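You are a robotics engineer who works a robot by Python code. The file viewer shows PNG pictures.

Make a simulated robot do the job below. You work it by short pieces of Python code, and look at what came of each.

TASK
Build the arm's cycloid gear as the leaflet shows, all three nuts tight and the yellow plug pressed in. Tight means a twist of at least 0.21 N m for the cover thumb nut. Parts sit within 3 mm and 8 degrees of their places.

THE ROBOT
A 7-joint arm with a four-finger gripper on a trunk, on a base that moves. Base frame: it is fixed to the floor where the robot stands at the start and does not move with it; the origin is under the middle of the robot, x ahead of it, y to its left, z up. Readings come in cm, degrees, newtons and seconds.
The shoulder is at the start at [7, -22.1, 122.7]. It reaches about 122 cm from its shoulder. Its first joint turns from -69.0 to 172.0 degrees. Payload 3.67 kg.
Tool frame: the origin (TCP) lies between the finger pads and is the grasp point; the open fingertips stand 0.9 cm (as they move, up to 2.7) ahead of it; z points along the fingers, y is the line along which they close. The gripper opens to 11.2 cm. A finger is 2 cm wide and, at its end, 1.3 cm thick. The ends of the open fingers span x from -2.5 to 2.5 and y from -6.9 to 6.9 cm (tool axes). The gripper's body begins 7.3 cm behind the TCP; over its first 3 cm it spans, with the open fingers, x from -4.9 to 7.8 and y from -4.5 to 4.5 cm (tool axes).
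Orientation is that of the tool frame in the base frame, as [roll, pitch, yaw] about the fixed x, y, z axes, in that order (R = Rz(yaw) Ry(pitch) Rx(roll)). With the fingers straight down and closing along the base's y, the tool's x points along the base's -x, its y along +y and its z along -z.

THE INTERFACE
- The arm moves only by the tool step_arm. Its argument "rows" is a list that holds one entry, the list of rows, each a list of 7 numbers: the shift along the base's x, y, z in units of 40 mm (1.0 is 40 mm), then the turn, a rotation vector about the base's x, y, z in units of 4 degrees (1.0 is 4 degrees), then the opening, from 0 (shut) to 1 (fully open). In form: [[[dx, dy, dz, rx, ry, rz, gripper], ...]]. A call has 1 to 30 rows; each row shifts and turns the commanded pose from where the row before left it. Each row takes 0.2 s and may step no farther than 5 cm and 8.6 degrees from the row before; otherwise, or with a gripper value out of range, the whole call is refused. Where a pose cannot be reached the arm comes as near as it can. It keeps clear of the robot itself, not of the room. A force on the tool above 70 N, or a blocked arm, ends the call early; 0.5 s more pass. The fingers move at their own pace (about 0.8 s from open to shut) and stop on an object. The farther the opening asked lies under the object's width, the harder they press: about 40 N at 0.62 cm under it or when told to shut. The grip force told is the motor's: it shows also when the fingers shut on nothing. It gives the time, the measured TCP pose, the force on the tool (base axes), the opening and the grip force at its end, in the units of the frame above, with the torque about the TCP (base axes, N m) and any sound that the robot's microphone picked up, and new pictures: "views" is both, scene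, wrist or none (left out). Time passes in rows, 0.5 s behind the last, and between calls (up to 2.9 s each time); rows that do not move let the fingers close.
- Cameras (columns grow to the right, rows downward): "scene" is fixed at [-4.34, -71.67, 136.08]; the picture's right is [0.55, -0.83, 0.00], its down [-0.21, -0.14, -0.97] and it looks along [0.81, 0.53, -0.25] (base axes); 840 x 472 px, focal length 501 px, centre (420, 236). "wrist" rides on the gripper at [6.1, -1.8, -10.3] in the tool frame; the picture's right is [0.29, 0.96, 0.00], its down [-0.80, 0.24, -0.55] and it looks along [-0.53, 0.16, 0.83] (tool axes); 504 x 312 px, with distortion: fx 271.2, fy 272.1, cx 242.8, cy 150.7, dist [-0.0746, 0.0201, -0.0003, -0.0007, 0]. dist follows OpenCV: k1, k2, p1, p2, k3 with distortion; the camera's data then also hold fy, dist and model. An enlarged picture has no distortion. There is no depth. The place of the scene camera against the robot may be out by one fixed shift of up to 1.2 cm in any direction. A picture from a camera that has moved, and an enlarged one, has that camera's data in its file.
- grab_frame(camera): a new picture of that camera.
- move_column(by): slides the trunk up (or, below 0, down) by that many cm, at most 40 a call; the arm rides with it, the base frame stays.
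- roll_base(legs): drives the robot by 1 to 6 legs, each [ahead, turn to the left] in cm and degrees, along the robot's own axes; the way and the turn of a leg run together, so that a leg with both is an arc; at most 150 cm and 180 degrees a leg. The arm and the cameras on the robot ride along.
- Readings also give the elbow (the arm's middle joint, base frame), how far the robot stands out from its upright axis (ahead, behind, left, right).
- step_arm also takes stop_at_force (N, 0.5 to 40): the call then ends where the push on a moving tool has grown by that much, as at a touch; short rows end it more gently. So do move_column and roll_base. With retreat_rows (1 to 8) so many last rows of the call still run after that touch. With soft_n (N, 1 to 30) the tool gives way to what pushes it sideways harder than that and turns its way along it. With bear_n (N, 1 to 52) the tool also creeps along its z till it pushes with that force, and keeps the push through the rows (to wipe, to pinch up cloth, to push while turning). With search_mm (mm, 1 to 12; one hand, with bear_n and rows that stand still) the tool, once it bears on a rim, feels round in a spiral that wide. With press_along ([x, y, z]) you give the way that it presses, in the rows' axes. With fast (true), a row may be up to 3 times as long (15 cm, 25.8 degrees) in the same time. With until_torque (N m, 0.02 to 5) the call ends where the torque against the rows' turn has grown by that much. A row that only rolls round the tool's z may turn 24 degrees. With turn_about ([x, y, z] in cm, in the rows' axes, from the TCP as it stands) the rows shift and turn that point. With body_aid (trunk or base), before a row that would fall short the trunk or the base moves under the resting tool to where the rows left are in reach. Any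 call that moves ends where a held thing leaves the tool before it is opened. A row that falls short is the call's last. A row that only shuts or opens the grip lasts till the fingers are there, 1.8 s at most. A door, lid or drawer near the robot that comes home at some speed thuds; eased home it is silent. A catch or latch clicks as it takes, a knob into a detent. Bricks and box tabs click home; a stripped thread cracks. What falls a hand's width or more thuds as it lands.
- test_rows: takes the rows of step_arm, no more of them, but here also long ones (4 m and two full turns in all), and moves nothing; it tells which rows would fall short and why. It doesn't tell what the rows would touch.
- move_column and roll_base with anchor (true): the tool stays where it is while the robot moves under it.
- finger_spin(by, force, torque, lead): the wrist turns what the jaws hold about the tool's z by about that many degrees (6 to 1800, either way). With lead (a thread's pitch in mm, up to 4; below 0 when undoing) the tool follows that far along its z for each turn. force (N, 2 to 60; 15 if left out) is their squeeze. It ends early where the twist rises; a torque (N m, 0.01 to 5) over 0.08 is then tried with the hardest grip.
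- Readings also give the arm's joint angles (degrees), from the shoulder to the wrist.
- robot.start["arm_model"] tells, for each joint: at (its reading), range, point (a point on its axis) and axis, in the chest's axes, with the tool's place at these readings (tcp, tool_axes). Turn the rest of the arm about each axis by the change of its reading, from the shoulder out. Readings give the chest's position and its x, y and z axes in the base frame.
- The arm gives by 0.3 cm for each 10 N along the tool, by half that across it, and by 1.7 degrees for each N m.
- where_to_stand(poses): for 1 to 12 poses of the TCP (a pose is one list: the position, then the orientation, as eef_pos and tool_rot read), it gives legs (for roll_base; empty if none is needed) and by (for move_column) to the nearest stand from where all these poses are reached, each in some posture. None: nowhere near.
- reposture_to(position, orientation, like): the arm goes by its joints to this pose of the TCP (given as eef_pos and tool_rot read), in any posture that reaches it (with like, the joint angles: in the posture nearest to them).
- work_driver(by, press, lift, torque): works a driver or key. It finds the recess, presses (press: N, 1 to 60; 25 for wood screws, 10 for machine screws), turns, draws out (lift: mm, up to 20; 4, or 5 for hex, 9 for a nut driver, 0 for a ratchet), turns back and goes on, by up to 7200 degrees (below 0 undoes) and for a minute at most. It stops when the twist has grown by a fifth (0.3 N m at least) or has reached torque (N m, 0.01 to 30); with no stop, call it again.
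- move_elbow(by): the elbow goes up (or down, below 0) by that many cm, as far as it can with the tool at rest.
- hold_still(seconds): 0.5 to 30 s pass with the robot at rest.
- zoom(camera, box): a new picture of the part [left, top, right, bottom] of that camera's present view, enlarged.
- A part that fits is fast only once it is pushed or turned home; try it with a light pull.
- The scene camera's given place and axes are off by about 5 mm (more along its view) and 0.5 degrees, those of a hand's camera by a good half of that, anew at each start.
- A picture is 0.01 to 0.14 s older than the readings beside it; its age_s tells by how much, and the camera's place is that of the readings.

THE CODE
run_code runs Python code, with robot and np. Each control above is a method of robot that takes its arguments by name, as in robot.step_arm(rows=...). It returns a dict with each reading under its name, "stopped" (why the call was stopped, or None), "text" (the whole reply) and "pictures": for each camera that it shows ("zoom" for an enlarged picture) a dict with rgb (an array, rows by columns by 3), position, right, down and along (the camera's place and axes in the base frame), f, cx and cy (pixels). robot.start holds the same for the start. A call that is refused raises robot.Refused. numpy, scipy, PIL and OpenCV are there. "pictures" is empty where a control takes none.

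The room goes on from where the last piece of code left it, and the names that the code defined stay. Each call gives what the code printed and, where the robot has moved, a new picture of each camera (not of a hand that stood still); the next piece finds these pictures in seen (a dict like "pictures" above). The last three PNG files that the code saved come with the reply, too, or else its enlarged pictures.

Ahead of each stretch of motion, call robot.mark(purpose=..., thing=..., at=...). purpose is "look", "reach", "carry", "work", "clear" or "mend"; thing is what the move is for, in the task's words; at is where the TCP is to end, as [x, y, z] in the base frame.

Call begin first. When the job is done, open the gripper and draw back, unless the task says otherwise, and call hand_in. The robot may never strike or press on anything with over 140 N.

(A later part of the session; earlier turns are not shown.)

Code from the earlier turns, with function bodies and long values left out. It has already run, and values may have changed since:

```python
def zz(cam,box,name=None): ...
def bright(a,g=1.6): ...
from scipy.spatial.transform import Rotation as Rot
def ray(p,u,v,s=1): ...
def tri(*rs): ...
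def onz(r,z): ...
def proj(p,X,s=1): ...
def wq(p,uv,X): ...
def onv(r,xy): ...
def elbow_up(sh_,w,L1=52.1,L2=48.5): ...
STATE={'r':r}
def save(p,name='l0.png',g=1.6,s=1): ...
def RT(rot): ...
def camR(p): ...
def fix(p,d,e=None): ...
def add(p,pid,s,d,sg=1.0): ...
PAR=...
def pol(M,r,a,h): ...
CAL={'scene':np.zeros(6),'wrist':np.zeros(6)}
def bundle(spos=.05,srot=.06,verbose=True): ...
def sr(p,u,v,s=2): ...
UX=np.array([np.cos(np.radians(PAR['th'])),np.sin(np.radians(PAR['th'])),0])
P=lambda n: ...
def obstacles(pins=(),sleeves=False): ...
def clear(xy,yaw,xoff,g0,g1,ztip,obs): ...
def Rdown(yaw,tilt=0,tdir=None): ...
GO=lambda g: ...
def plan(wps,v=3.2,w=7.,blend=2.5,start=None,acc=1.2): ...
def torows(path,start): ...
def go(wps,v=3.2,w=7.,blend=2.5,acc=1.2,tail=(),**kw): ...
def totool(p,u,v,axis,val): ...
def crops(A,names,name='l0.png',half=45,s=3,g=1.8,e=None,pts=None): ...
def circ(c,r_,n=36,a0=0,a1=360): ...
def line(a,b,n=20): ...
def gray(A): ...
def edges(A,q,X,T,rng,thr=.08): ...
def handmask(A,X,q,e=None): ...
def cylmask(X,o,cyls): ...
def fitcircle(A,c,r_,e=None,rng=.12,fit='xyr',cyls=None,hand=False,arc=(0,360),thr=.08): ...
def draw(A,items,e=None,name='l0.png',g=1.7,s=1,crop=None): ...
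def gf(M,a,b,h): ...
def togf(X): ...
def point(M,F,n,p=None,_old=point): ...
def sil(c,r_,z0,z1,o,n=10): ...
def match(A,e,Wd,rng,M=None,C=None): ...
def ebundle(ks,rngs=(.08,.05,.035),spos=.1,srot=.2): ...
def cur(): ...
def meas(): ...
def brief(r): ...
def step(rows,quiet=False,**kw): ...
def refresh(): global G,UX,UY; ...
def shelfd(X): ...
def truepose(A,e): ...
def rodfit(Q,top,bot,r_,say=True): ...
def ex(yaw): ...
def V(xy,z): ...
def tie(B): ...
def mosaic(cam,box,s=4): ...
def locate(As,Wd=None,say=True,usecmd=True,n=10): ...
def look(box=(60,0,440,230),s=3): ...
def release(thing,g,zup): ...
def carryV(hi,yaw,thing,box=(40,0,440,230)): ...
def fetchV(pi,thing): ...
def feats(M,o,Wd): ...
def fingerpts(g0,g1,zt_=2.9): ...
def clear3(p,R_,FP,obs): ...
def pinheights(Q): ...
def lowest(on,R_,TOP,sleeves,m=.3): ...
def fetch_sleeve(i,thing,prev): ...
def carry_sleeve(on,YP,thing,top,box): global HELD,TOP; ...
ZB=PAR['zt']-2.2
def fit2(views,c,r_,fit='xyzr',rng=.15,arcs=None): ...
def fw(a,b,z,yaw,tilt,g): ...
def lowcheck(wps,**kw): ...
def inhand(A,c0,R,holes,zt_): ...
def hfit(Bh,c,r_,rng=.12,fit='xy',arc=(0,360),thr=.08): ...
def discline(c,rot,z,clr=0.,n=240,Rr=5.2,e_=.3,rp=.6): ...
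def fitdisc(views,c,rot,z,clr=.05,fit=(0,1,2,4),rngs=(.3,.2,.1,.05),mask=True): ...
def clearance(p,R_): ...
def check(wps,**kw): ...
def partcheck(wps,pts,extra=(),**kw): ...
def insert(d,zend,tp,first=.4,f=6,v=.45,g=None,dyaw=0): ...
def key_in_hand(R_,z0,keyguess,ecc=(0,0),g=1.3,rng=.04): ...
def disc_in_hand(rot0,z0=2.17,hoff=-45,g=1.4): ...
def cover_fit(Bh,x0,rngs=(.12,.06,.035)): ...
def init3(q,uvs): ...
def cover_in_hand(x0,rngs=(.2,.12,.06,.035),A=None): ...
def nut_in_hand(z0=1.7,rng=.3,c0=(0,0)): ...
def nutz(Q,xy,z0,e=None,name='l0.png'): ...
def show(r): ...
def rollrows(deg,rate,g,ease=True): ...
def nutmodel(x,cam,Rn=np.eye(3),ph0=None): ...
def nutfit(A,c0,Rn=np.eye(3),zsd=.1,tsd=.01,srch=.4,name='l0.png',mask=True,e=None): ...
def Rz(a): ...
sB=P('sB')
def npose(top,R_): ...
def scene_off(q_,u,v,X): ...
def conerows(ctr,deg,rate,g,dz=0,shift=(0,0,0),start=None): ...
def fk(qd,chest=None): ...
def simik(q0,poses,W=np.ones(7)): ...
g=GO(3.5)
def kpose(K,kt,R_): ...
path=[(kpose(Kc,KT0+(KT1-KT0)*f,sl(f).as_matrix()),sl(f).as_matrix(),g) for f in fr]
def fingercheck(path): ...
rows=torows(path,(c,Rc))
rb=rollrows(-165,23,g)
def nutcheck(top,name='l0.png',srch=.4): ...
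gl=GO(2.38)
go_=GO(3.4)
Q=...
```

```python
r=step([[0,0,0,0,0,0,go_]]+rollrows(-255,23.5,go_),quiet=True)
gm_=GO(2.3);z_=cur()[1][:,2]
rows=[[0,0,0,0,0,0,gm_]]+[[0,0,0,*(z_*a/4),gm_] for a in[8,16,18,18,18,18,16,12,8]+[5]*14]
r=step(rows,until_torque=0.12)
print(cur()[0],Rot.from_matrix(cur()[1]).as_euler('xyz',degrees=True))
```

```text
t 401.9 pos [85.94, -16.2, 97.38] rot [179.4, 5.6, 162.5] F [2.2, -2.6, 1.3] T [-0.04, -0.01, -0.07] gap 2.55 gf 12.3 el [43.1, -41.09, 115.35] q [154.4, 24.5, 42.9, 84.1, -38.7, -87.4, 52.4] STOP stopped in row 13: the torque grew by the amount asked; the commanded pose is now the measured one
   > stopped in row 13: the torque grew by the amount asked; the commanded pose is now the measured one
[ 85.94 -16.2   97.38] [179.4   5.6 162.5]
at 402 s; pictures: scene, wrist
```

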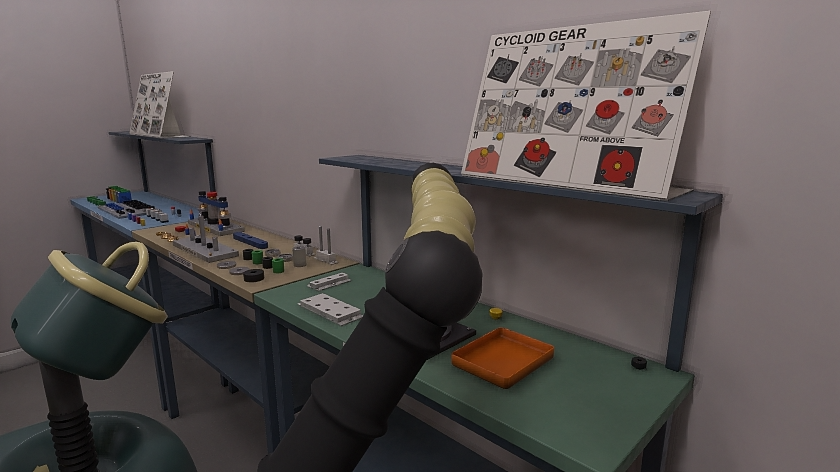

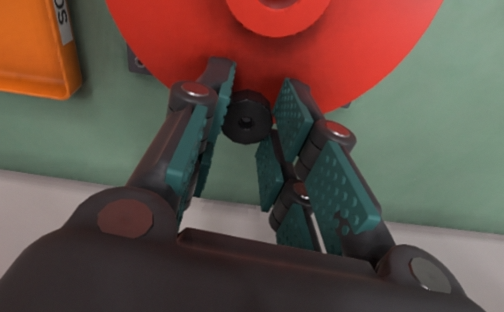

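```python
gh=GO(1.9)
r=step([[0,0,0,0,0,0,gh]]+rollrows(18,2.25,gh,False),until_torque=0.42)
```

```text
t 405.7 pos [85.96, -16.19, 97.37] rot [178.4, 5.0, 145.6] F [2.6, -3.0, 2.0] T [-0.3, 0.11, 0.32] gap 2.55 gf 37.7 el [42.49, -40.01, 116.39] q [156.1, 22.3, 39.2, 83.8, -35.7, -86.4, 67.2]
at 406 s; pictures: scene, wrist
```

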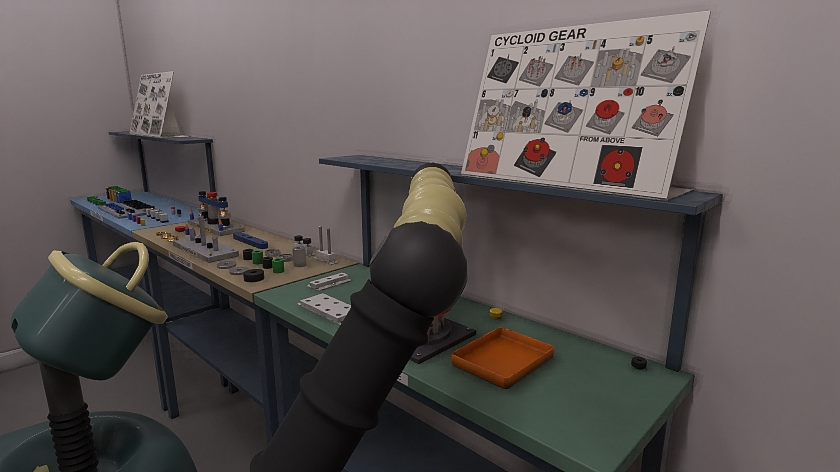

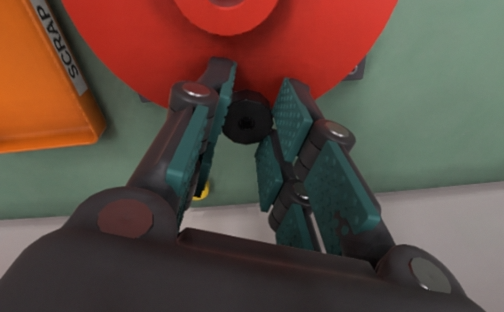

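```python
Q3=mosaic('scene',[620,325,700,390],6);qs=fix(Q3,CAL['scene'])
x3=nutfit(Q3,[91.3,-58.6,87.42],zsd=.02,srch=.5,name=None);print(togf(x3[:3]))
L=lambda a0,b0,z0,a1,b1,z1,n=30: np.linspace(V(gf(PAR,a0,b0,0),z0),V(gf(PAR,a1,b1,0),z1),n)
draw(Q3,[nutmodel(x3,qs['position'])[0],L(24.4,-30,ZB,24.4,-50,ZB),L(23.4,-44.3,ZB,23.4,-44.3,95),L(23.4,-46.7,ZB,23.4,-46.7,95)],g=2.2,s=2.2)
```

```text
nut top [ 91.41 -58.6   87.42] phase 19.7 tilt 0.0 0.0 score 0.94
[ 19.65 -40.58]
at 406 s; pictures: l0.png
```

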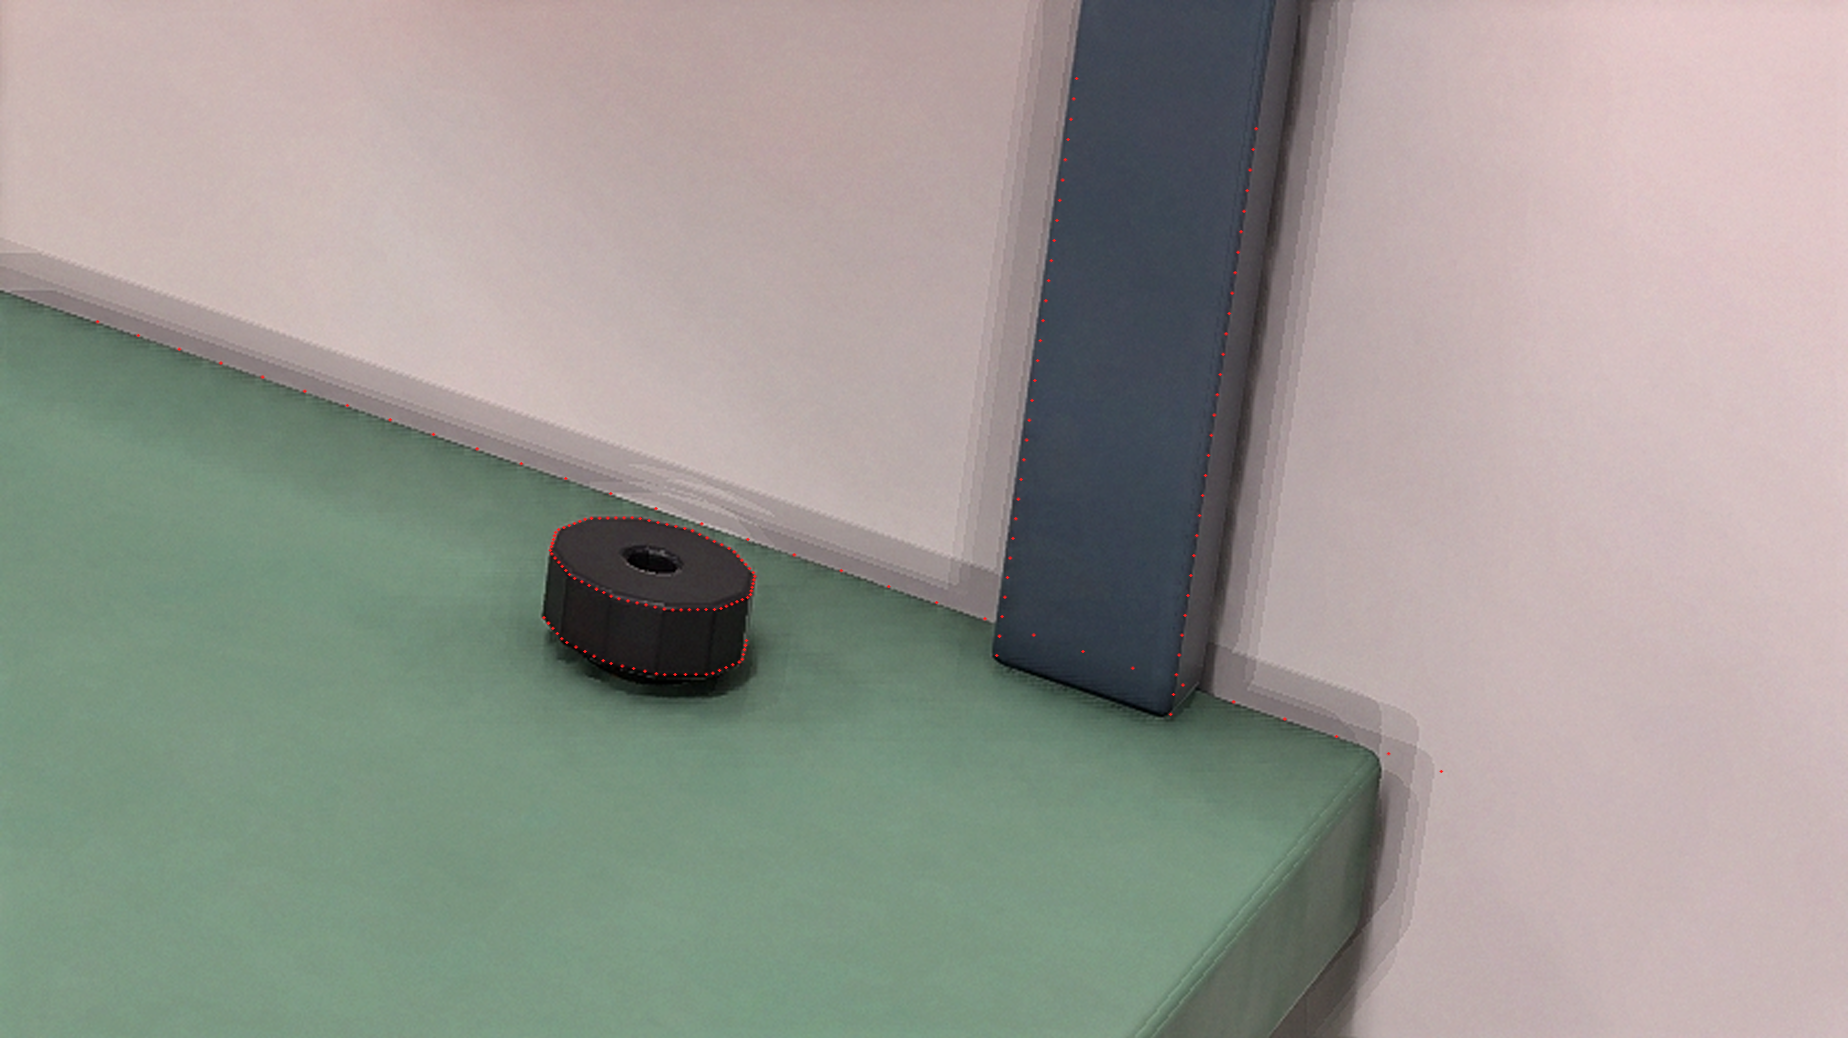

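```python
RG=Rdown(173,19,173);KT=np.array([1.1,0,2.48]);K=x3[:3]-[0,0,.57];pg=K-RG@KT
def postd(p_,R_,g_):
    h=g_*5.59
    X=np.array([[x_,s*y_,z_] for x_ in np.linspace(-2.5,2.5,3) for s in(-1,1) for y_,z_ in((h,2.9),(h+1.3,2.8),(h+1.6,0),(h+2.2,-2),(4.5,-6))]+[[-4.9,y_,z_] for y_ in np.linspace(-4.6,4.6,10) for z_ in(-7.3,-10,-15)])@R_.T+p_
    ab=np.array([togf(x_) for x_ in X]);return np.hypot(np.maximum(23.4-ab[:,0],0),np.maximum(np.maximum(ab[:,1]+44.3,-46.7-ab[:,1]),0)).min().round(2),(24.4-ab[:,0].max()).round(2)
print(pg,postd(pg,RG,GO(3.7)),clearance(pg,RG))
c,Rc=cur();g=GO(4.0);g0=STATE['g'];STATE['g']=g
RA=Rdown(173,21,173);pa=K+np.array([0,0,2.2])-UX*.8-RA@np.array([0,0,2.7])
wp=[(c-Rc[:,2]*3.0,Rdown(150,7),g),fw(7.,-14,97.3,165,20,g),fw(12.5,-37.5,93.,172,28,g),(pa,RA,g)]
check(wp,v=3.4,w=7);lowcheck(wp,v=3.4,w=7);path,_=plan(wp,v=3.4,w=7);STATE['g']=g0
print(min(postd(*p_) for p_ in path))
for q_,el in simik(STATE['r']['joint angles'],[p_[:2] for p_ in path]+[(pg,RG)])[::3]: print(q_.round(0),el.round(0))
```

```text
[ 91.64 -58.63  89.55] (np.float64(0.8), np.float64(1.06)) (np.float64(3.754023340419261), np.float64(13.330093483994432), np.float64(1.5872612765137042))
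rows 19 clearance wrist/body/wall [1.05 2.62 3.88] every row is in reach
(6.8 0.1 94.8|1.0) (6.6 -0.0 96.4|1.5) (6.7 -2.3 96.9|2.6) (6.8 -5.5 96.7|2.9) (6.8 -8.6 96.5|3.5) (6.9 -11.8 96.3|4.3) (7.3 -14.9 96.0|5.0) (7.9 -18.0 95.4|5.2) (8.7 -21.1 94.8|5.5) (9.4 -24.1 94.2|5.8) (10.1 -27.2 93.7|5.6) (10.8 -30.2 93.1|5.4) (11.5 -33.3 92.4|5.3) (12.3 -36.3 91.8|5.2) (14.0 -38.2 90.7|3.6) (16.1 -39.3 89.5|2.0) (17.6 -40.0 88.6|1.7) (18.5 -40.4 88.1|1.9) (18.8 -40.6 88.0|2.0) 
(np.float64(2.07), np.float64(2.99))
[156.  23.  39.  83. -36. -86.  67.] [ 42. -40. 116.]
[160.  28.  39.  87. -43. -85.  57.] [ 39. -45. 116.]
[165.  38.  37.  94. -53. -80.  47.] [ 34. -52. 113.]
[167.  45.  33.  95. -59. -79.  39.] [ 31. -58. 109.]
[169.  52.  30.  94. -65. -78.  31.] [ 29. -62. 105.]
[164.  54.  29.  86. -65. -78.  21.] [ 32. -63. 103.]
[159.  52.  30.  80. -62. -79.  17.] [ 35. -62. 103.]
at 406 s; pictures: scene, wrist
```

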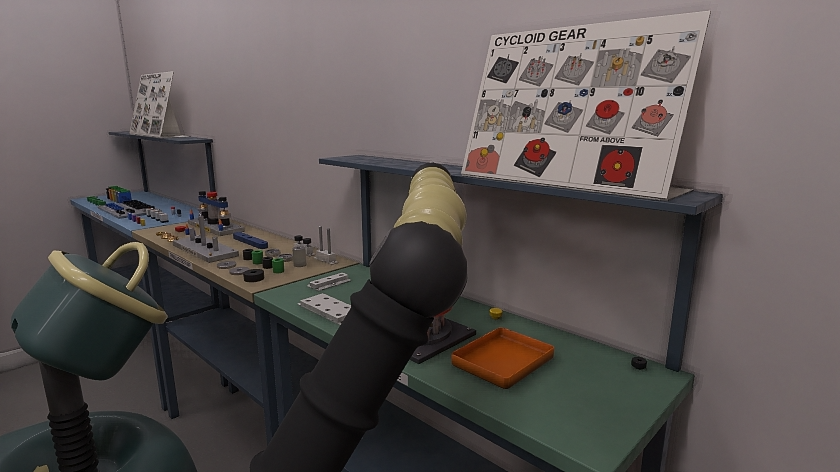

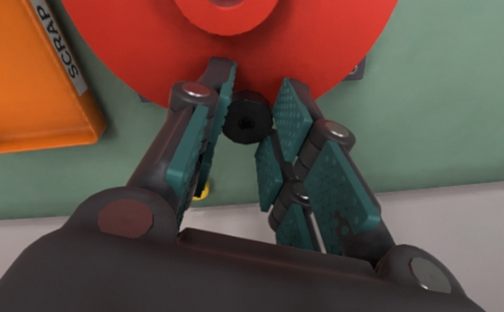

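```python
release('cover thumb nut 2',4.0,100.4);brief(STATE['r'])
robot.mark(purpose='reach',thing='cover thumb nut 3',at=[float(v_) for v_ in pg])
r=go(wp,v=3.4,w=7)
print(cur()[0],Rot.from_matrix(cur()[1]).as_euler('xyz',degrees=True))
A=mosaic('wrist',[195,45,295,140],6)
x=nutfit(A,x3[:3],srch=.6);tp,tR=truepose(A,np.zeros(6));print(tp,meas()[0],'in tool',tR.T@(x[:3]-tp))
B=mosaic('wrist',[60,60,260,220],3)
draw(B,[L(24.4,-30,ZB,24.4,-50,ZB,60),L(23.4,-44.3,ZB,23.4,-44.3,95),L(23.4,-46.7,ZB,23.4,-46.7,95)],name='l1.png',s=1.5)
```

```text
t 406.3 pos [85.77, -16.23, 97.29] rot [177.9, 5.2, 145.0] F [-0.3, 0.5, 0.5] T [0.01, 0.0, -0.05] gap 4.04 gf 0.1 el [41.99, -40.0, 116.24] q [156.3, 22.4, 39.0, 84.1, -35.7, -85.8, 67.8] 
   > mean force: [0.67, -0.96, 0.47]
t 410.4 pos [89.57, -58.27, 91.48] rot [-179.7, 21.0, 173.1] F [0.1, 0.0, 0.0] T [0.02, -0.01, -0.04] gap 4.04 gf 0.0 el [36.86, -65.43, 96.44] q [148.6, 59.3, 50.1, 80.3, -73.5, -87.9, 20.5] 
[ 89.66 -58.34  91.57] [180.  21. 173.]
nut top [ 91.44 -58.49  87.36] phase 13.5 tilt 0.0 -0.0 score 0.64
[ 89.53 -58.34  91.38] [ 89.57 -58.27  91.48] in tool [-0.34  0.1   4.44]
at 410 s; pictures: scene, wrist, l0.png, l1.png
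```

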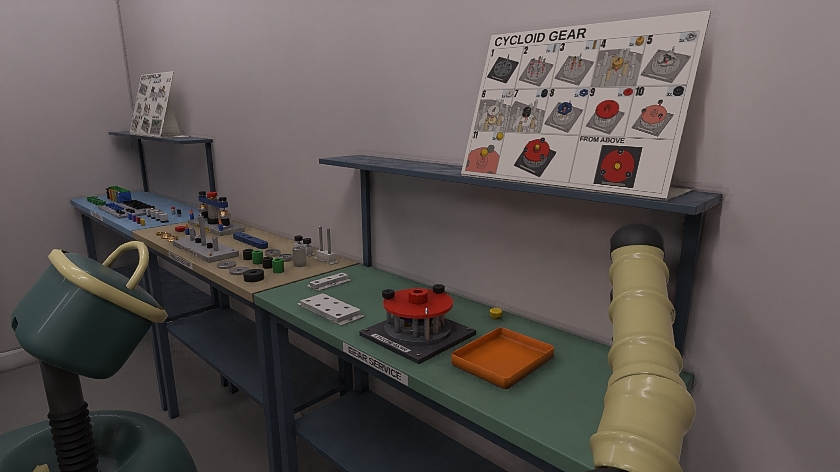

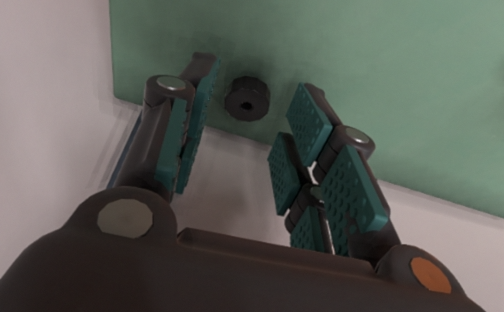

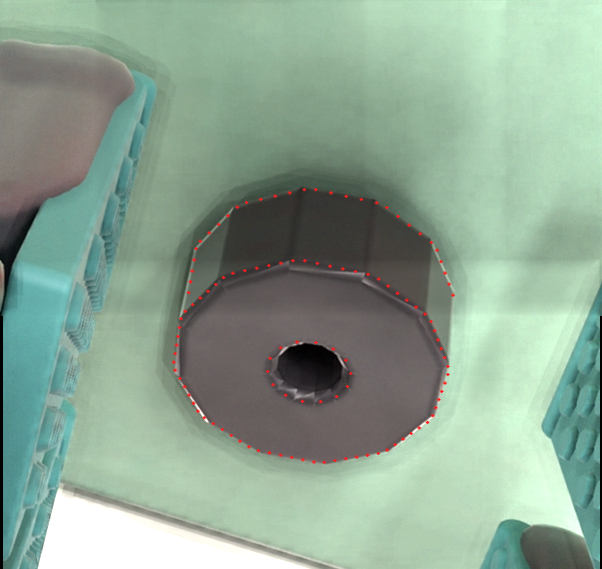

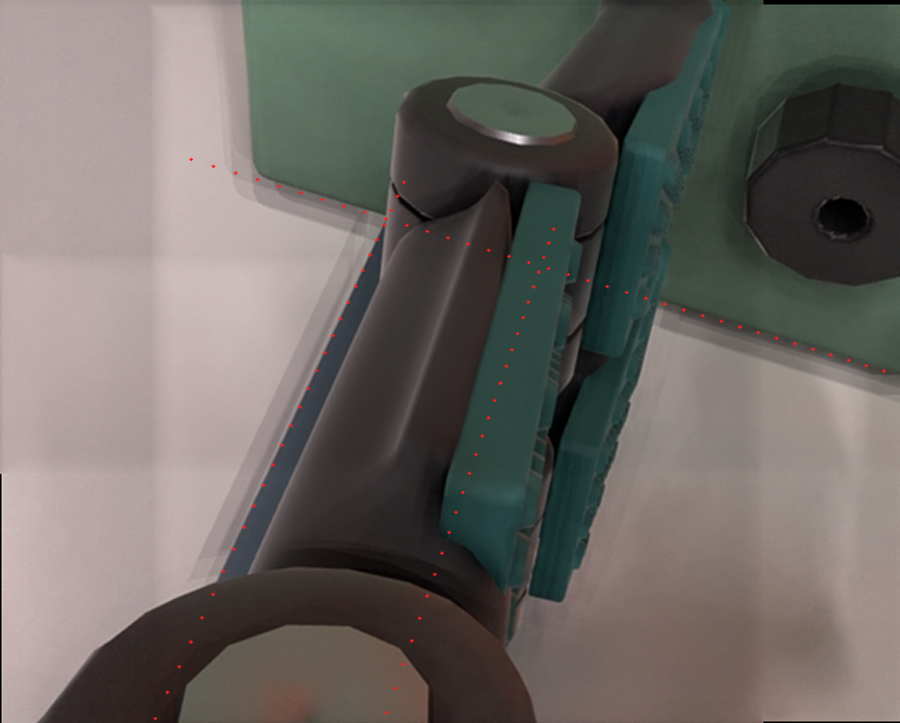

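```python
K=x[:3]-[0,0,.57];off=cur()[0]-tp;pg=K-RG@np.array([1.08,0,2.46])+off;print(pg,off)
wp=[(pg-RG[:,2]*1.1,RG,GO(3.8)),(pg,RG,GO(3.5))]
lowcheck(wp,v=.6,acc=.5,blend=.6)
r=go(wp,v=.6,acc=.5,blend=.6,stop_at_force=8)
A=mosaic('wrist',[200,40,292,135],6)
x2=nutfit(A,x[:3],srch=.3);tp,tR=truepose(A,np.zeros(6));kt=tR.T@(x2[:3]-[0,0,.57]-tp);print(tp,meas()[0],'knob in tool',kt)
```

```text
[ 91.79 -58.52  89.66] [0.13 0.   0.19]
(19.1 -40.6 87.9|2.1) (19.5 -40.5 87.6|2.2) (20.0 -40.4 87.4|2.4) (20.4 -40.4 87.1|2.0) (20.7 -40.4 86.7|1.7) (20.8 -40.4 86.3|1.5) (20.9 -40.4 86.1|1.5) 
t 412.8 pos [91.64, -58.5, 89.7] rot [-179.6, 19.0, 173.2] F [-1.2, -0.1, 0.0] T [-0.01, 0.0, -0.01] gap 3.57 gf 0.1 el [38.95, -64.38, 97.08] q [146.0, 57.3, 49.2, 77.3, -72.1, -87.1, 19.0] 
nut top [ 91.36 -58.7   87.41] phase 17.5 tilt 0.0 -0.0 score 0.61
[ 91.57 -58.72  89.64] [ 91.64 -58.5   89.7 ] knob in tool [1.11 0.02 2.57]
at 413 s; pictures: scene, wrist, l0.png
```

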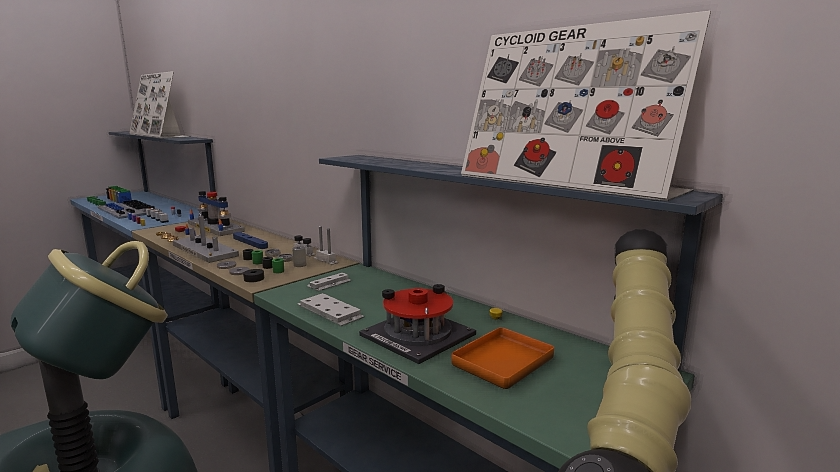

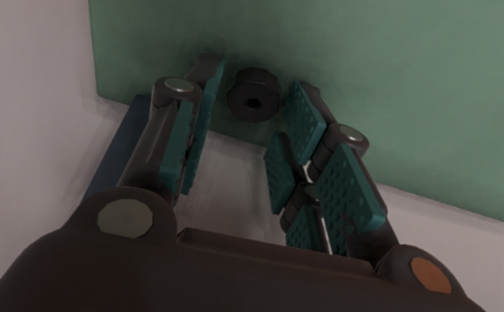

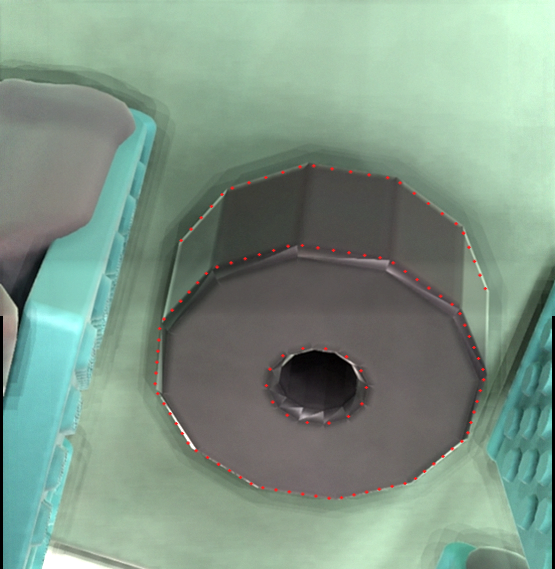

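```python
d=RG@np.array([0,.02,.14])
r=step([[*(d/4),0,0,0,GO(3.1)],[0,0,0,0,0,0,GO(2.2)]])
A=mosaic('wrist',[200,40,292,135],6)
x3_=nutfit(A,x2[:3],srch=.2,zsd=.2,tsd=5);tp,tR=truepose(A,np.zeros(6));NT=tR.T@(x3_[:3]-tp);print(tp,meas()[0],'top in tool',NT,'axis in tool',tR.T@Rot.from_rotvec(np.radians([x3_[4],x3_[5],0])).as_matrix()[:,2])
sR=P('sR');RS=Rz(2)@RG;c,Rc=cur();g=STATE['g'];ph=npose(V(sR,98.6),RS)
wp=[(c+[-.6,.15,1.9],Rdown(173,20.5,173),g),fw(13.,-38.,92.8,173,27,g),(npose(V(gf(PAR,-1,-13,0),99.2),RS),RS,g),(ph,RS,g)]
check(wp,v=3.2,w=7);lowcheck(wp,v=3.2,w=7);path,_=plan(wp,v=3.2,w=7);print(min(postd(*p_) for p_ in path))
o=simik(STATE['r']['joint angles'],[p_[:2] for p_ in path])
for q_,el in o[::3]+o[-1:]: print(q_.round(0),el.round(0))
```

```text
t 413.6 pos [91.61, -58.73, 89.56] rot [-179.7, 18.9, 173.2] F [-0.1, 1.0, 1.3] T [0.03, 0.02, -0.01] gap 2.79 gf 31.7 el [38.91, -64.35, 96.63] q [145.9, 57.2, 49.2, 77.3, -72.0, -87.0, 19.0] 
nut top [ 91.32 -58.53  87.38] phase 17.7 tilt -0.9 1.4 score 0.63
[ 91.57 -58.54  89.52] [ 91.61 -58.73  89.56] top in tool [ 0.94 -0.02  1.94] axis in tool [-0.35  0.01 -0.94]
rows 18 clearance wrist/body/wall [1.36 6.8  1.71] every row is in reach
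(20.7 -40.3 86.6|1.7) (19.9 -40.1 88.1|1.9) (17.3 -39.3 89.3|1.4) (14.7 -38.5 90.6|2.8) (12.6 -36.9 91.6|4.6) (11.1 -34.2 92.4|5.4) (9.6 -31.4 93.1|6.2) (8.2 -28.7 93.8|6.8) (6.8 -25.9 94.5|7.1) (5.4 -23.1 95.2|7.5) (4.0 -20.4 95.9|8.2) (2.5 -17.6 96.6|9.0) (1.1 -14.8 97.3|9.9) (-0.1 -12.0 97.6|10.9) (-1.1 -9.2 97.5|11.8) (-1.7 -7.3 97.3|12.5) (-2.1 -6.1 97.2|12.9) (-2.2 -5.7 97.2|13.0) 
(np.float64(1.11), np.float64(1.13))
[146.  57.  49.  77. -72. -87.  19.] [ 39. -65.  97.]
[155.  62.  50.  89. -76. -88.  26.] [ 34. -67.  96.]
[158.  60.  51.  95. -73. -90.  34.] [ 33. -66.  99.]
[158.  55.  54.  99. -67. -92.  41.] [ 34. -63. 102.]
[159.  49.  57. 100. -61. -93.  47.] [ 35. -59. 106.]
[158.  43.  59. 102. -57. -90.  54.] [ 37. -55. 109.]
[158.  42.  59. 102. -56. -90.  55.] [ 37. -55. 110.]
at 414 s; pictures: scene, wrist, l0.png
```

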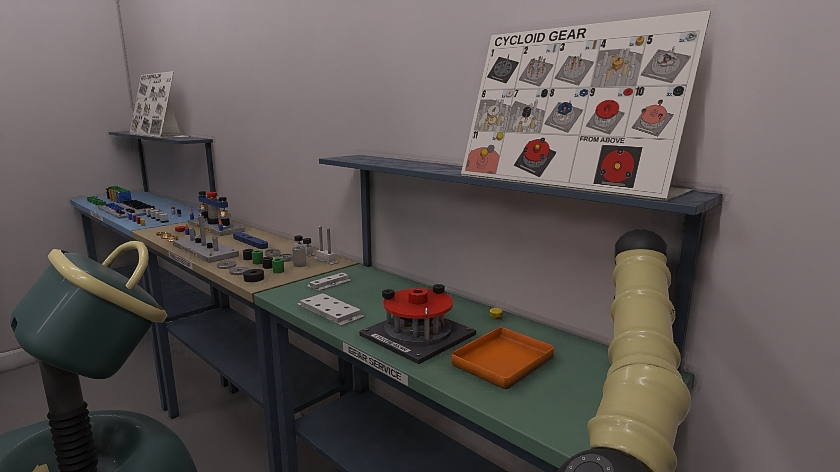

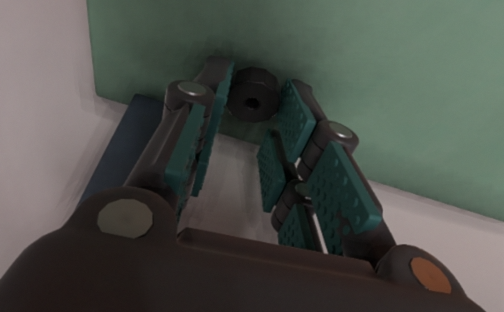

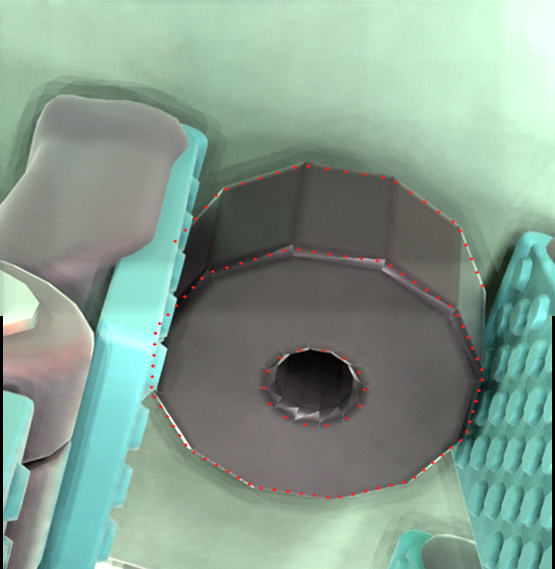

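```python
robot.mark(purpose='carry',thing='cover thumb nut 3',at=[float(v_) for v_ in npose(V(sR,95.85),RS)])
r=go(wp,v=3.2,w=7)
A=mosaic('wrist',[200,20,292,135],6);tp,tR=truepose(A,np.zeros(6))
x4=nutfit(A,tp+tR@NT,srch=.12,zsd=.05,tsd=5,name=None);print(tp,meas()[0],cur()[0],'top in tool',tR.T@(x4[:3]-tp),'axis in tool',tR.T@Rot.from_rotvec(np.radians([x4[4],x4[5],0])).as_matrix()[:,2])
draw(A,[circ(sR,.27,16)[0],circ(V(sR,93.93),.3,16)[0]],g=2,name='l0.png',s=1.5)
Q=mosaic('scene',[400,275,455,330],6);draw(Q,[circ(sR,.27,16)[0],circ(x4[:3],1.4,24)[0]],g=2.2,name='l1.png',s=2)
```

```text
t 417.6 pos [75.3, -20.14, 100.57] rot [-179.9, 18.8, 175.1] F [-0.5, 0.3, -1.0] T [0.01, 0.02, 0.01] gap 2.79 gf 31.1 el [37.31, -54.71, 109.93] q [157.4, 41.8, 60.0, 102.1, -56.4, -90.4, 55.0] 
nut top [ 74.99 -20.31  98.45] phase 18.9 tilt 0.3 0.4 score 0.66
[ 75.25 -20.3  100.61] [ 75.3  -20.14 100.57] [ 75.37 -20.23 100.74] top in tool [ 0.95 -0.02  1.96] axis in tool [-0.33 -0.01 -0.94]
at 418 s; pictures: scene, wrist, l0.png, l1.png
```

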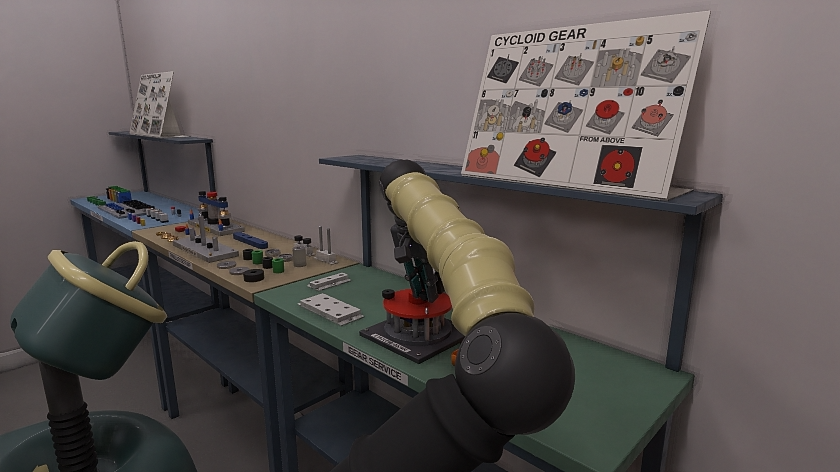

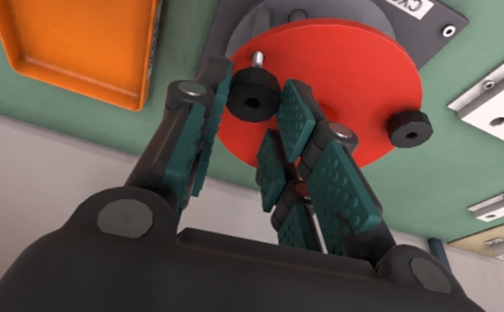

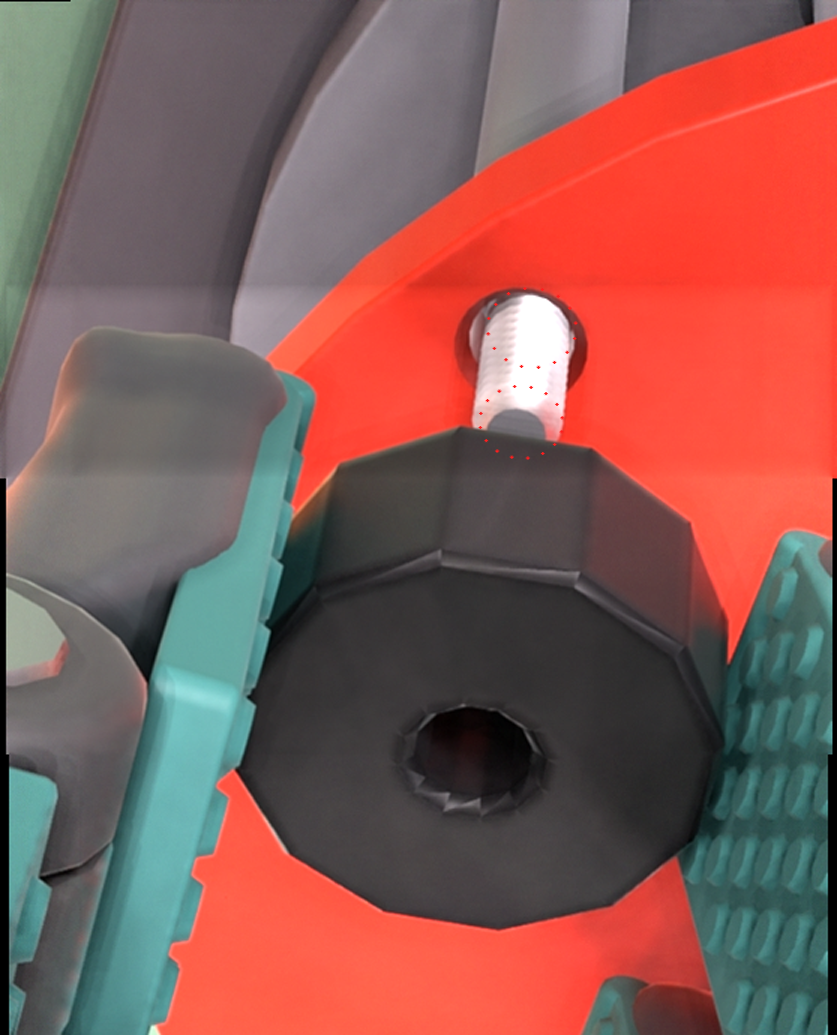

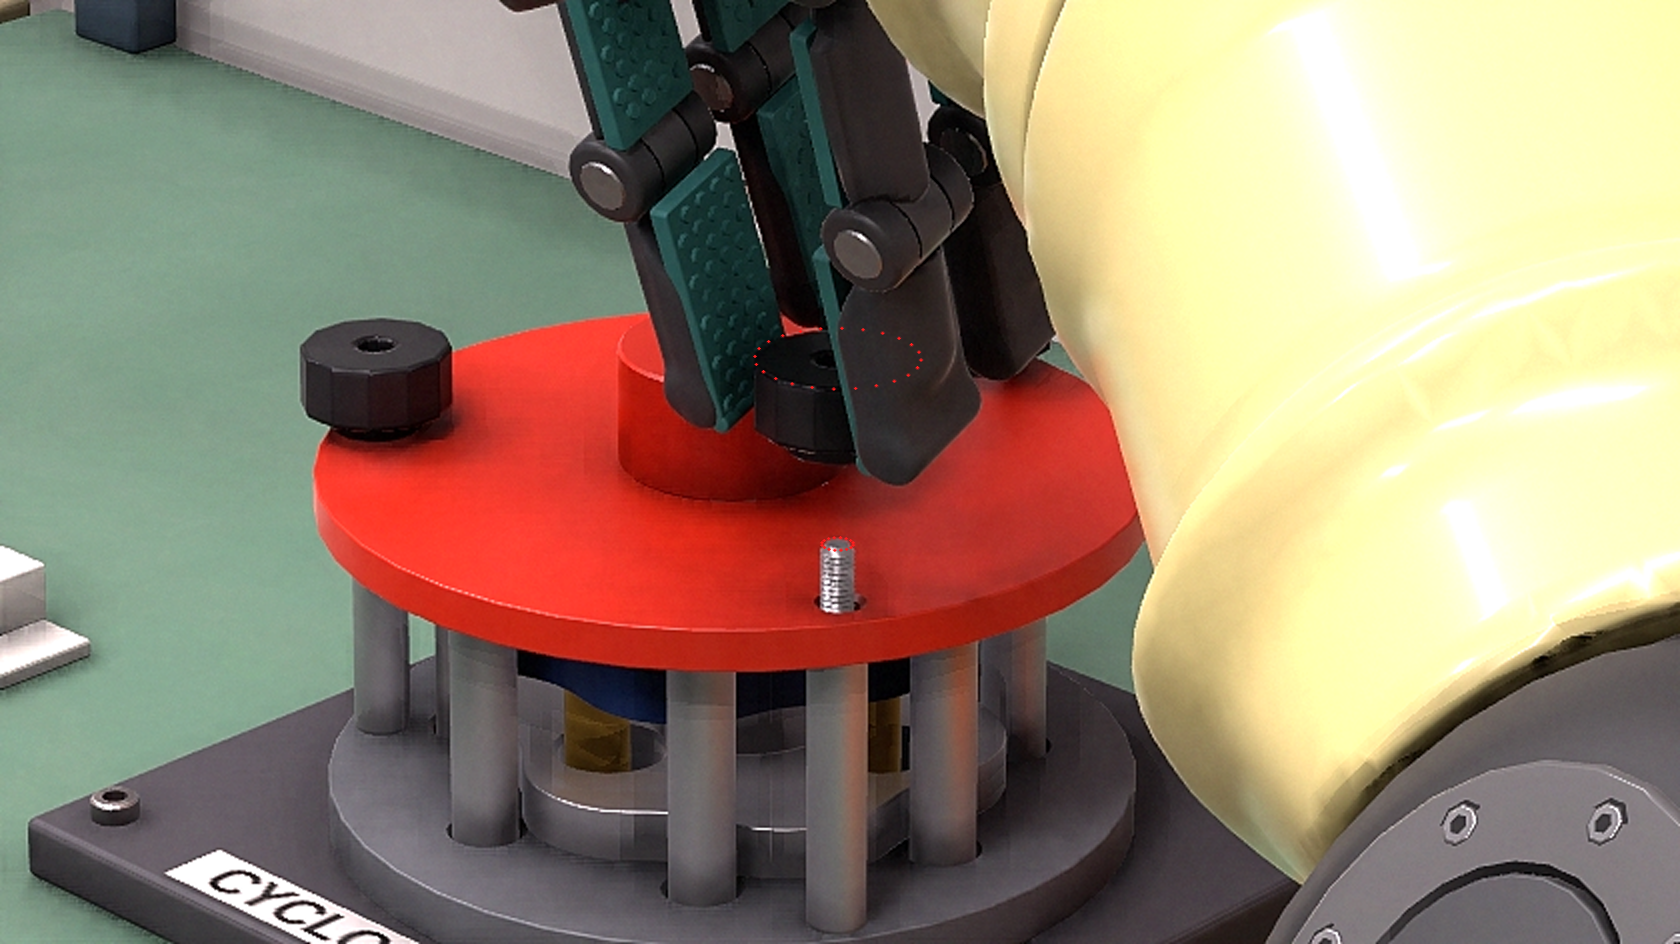

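```python
q=fix(A,CAL['wrist']);qs=fix(Q,CAL['scene'])
s1=onz(ray(q,516,434,1.5),95.02);s2=onz(ray(q,522,345,1.5),93.93);print('stud',s1,s2)
print('nut hole',[onz(ray(q,473,758,1.5),z) for z in(98.35,98.45,98.55)],x4[:3])
print('scene nut hole left edge',scene_off(qs,811/2,358/2,sR),'knob left',scene_off(qs,756/2,360/2,sR),'stud',scene_off(qs,837/2,545/2,sR))
```

```text
stud [ 75.21 -20.24  95.02] [ 75.26 -20.26  93.93]
nut hole [array([ 75.05, -20.29,  98.35]), array([ 74.97, -20.31,  98.45]), array([ 74.88, -20.32,  98.55])] [ 74.99 -20.31  98.45]
scene nut hole left edge (np.float64(-0.439), np.float64(98.372), array([ 0.54, -0.84,  0.  ])) knob left (np.float64(-1.367), np.float64(98.332), array([ 0.54, -0.84,  0.  ])) stud (np.float64(0.007), np.float64(94.982), array([ 0.54, -0.84,  0.  ]))
at 418 s; pictures: none, as the robot has not moved
```

```python
c,Rc=cur();d=np.array([.14,.08,0])
r=go([(c+d-[0,0,1.3],Rc,None),(c+d-[0,0,2.62],Rc,None)],v=.36,acc=.45,blend=.2,stop_at_force=9)
Q=mosaic('scene',[400,285,455,330],6);print(nutz(Q,sR[:2],95.85));print(cur()[0])
```

```text
t 419.7 pos [75.49, -20.18, 98.18] rot [-180.0, 18.8, 175.1] F [1.3, -0.1, -0.7] T [0.03, -0.02, -0.02] gap 2.79 gf 31.3 el [37.56, -55.25, 108.97] q [157.0, 42.6, 58.8, 104.7, -57.4, -88.1, 56.0] 
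(95.966, 22.6, 0.32)
[ 75.51 -20.15  98.12]
at 420 s; pictures: scene, wrist, l0.png
```

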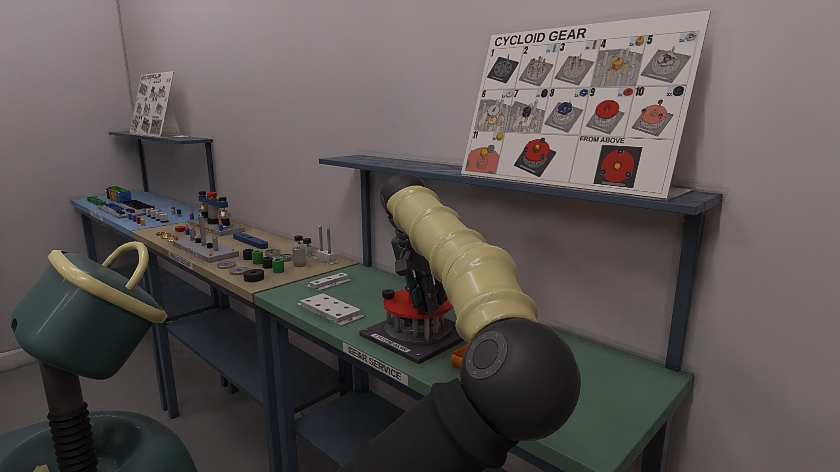

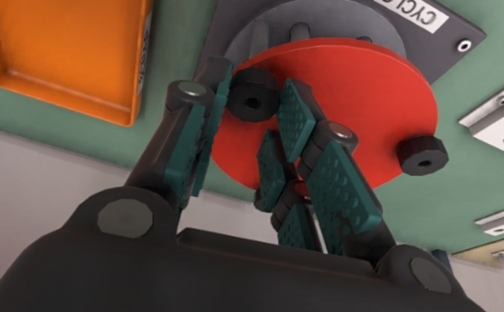

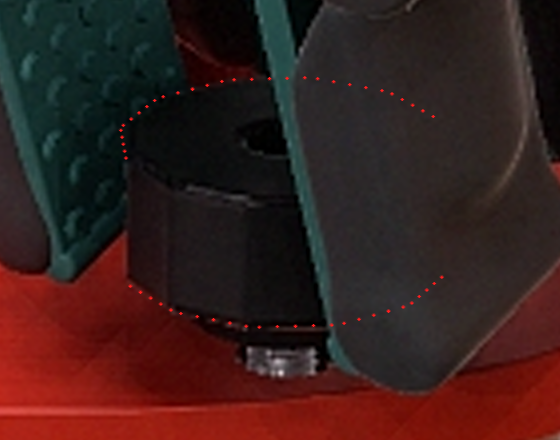

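```python
def rows2path(rows,start):
    p_,R_=start;out=[]
    for w_ in rows:
        p_=p_+4*np.array(w_[:3]);R_=Rot.from_rotvec(np.radians(4*np.array(w_[3:6]))).as_matrix()@R_;out.append((p_,R_,w_[6]))
    return out
NT=np.array([.95,-.01,1.96]);c,Rc=cur();g=GO(2.44);c1=c+[.02,0,-.19];ctr=c1+Rc@NT
rows=[[.02/4,0,-.19/4,0,0,0,STATE['g']]]+conerows(ctr,122,8.2,g,dz=-.06,start=(c1,Rc));print(len(rows),robot.test_rows(rows=[rows])['text'])
pth=rows2path(rows,cur());fingercheck(pth[::2])
o=simik(STATE['r']['joint angles'],[p_[:2] for p_ in pth]);print(o[-1])
o2=simik(o[-1][0],[(np.array([75.15,-20.2,97.3]),Rdown(y)) for y in np.linspace(60,330,28)])
for y,(q_,el) in list(zip(np.linspace(60,330,28),o2))[::3]: print(y,q_.round(0),el.round(0),togf(el).round(0))
```

```text
min clearance [ 5.35  9.47 19.1 ]
18 every row is in reach
(low 0.44 hub 0.90 sh 15.38) (low 0.44 hub 1.47 sh 15.39) (low 0.43 hub 2.45 sh 14.97) (low 0.42 hub 1.94 sh 14.07) (low 0.42 hub 1.54 sh 12.77) (low 0.41 hub 1.40 sh 11.15) (low 0.40 hub 1.67 sh 9.34) (low 0.39 hub 2.27 sh 7.46) (low 0.39 hub 3.00 sh 5.74) 
(array([ 163.69,   18.74,   31.1 ,   90.72,  -31.82, -102.14,  156.24]), array([ 36.94, -37.13, 119.93]))
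60.0 [166.  28.  35.  96. -31. -88. 153.] [ 34. -45. 118.] [-39. -38.]
90.0 [162.  33.  42.  96. -36. -92. 128.] [ 36. -48. 115.] [-36. -40.]
120.0 [158.  36.  49.  96. -40. -95. 103.] [ 39. -51. 113.] [-34. -42.]
150.0 [154.  39.  56.  96. -43. -98.  76.] [ 41. -52. 110.] [-31. -44.]
180.0 [ 149.   41.   63.   96.  -46. -101.   49.] [ 43. -54. 108.] [-29. -45.]
210.0 [ 145.   42.   69.   96.  -49. -104.   22.] [ 44. -55. 106.] [-27. -45.]
240.0 [ 141.   43.   75.   96.  -51. -106.   -6.] [ 46. -55. 104.] [-26. -45.]
270.0 [ 137.   44.   80.   96.  -53. -109.  -34.] [ 48. -56. 102.] [-24. -46.]
300.0 [ 133.   44.   86.   96.  -55. -111.  -62.] [ 49. -56. 100.] [-22. -46.]
330.0 [ 129.   44.   91.   96.  -57. -114.  -90.] [ 51. -56.  98.] [-21. -45.]
at 420 s; pictures: scene, wrist
```

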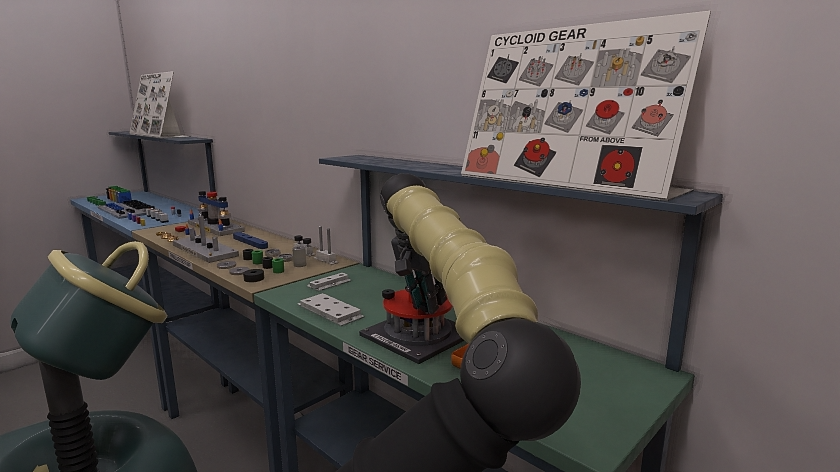

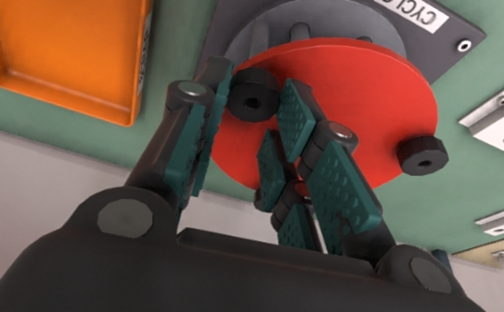

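```python
robot.mark(purpose='work',thing='cover thumb nut 3',at=[float(v_) for v_ in pth[-1][0]])
r=step(rows,until_torque=0.3,stop_at_force=18)
Q=mosaic('scene',[400,285,455,330],6);print(nutz(Q,sR[:2],95.8));print(cur()[0])
kt=nutcheck(V(sR,95.75),name='l1.png') if False else None
A=mosaic('wrist',[200,40,292,135],6);tp,tR=truepose(A,np.zeros(6))
x4=nutfit(A,tp+tR@NT,srch=.2,zsd=.05,tsd=5,name='l1.png');NT=tR.T@(x4[:3]-tp);print(NT)
```

```text
t 423.8 pos [74.95, -20.31, 98.0] rot [-179.8, 19.0, 53.3] F [-0.8, -4.2, 0.3] T [-0.02, 0.11, -0.01] gap 2.75 gf 17.0 el [37.42, -38.72, 119.59] q [162.7, 20.6, 33.9, 90.7, -33.3, -103.6, 158.0] 
(95.814, 6.0, 0.34)
[ 75.12 -20.35  97.87]
nut top [ 75.15 -20.01  95.79] phase 16.5 tilt -0.0 0.1 score 0.73
[ 0.93 -0.02  1.95]
at 424 s; pictures: scene, wrist, l0.png, l1.png
```

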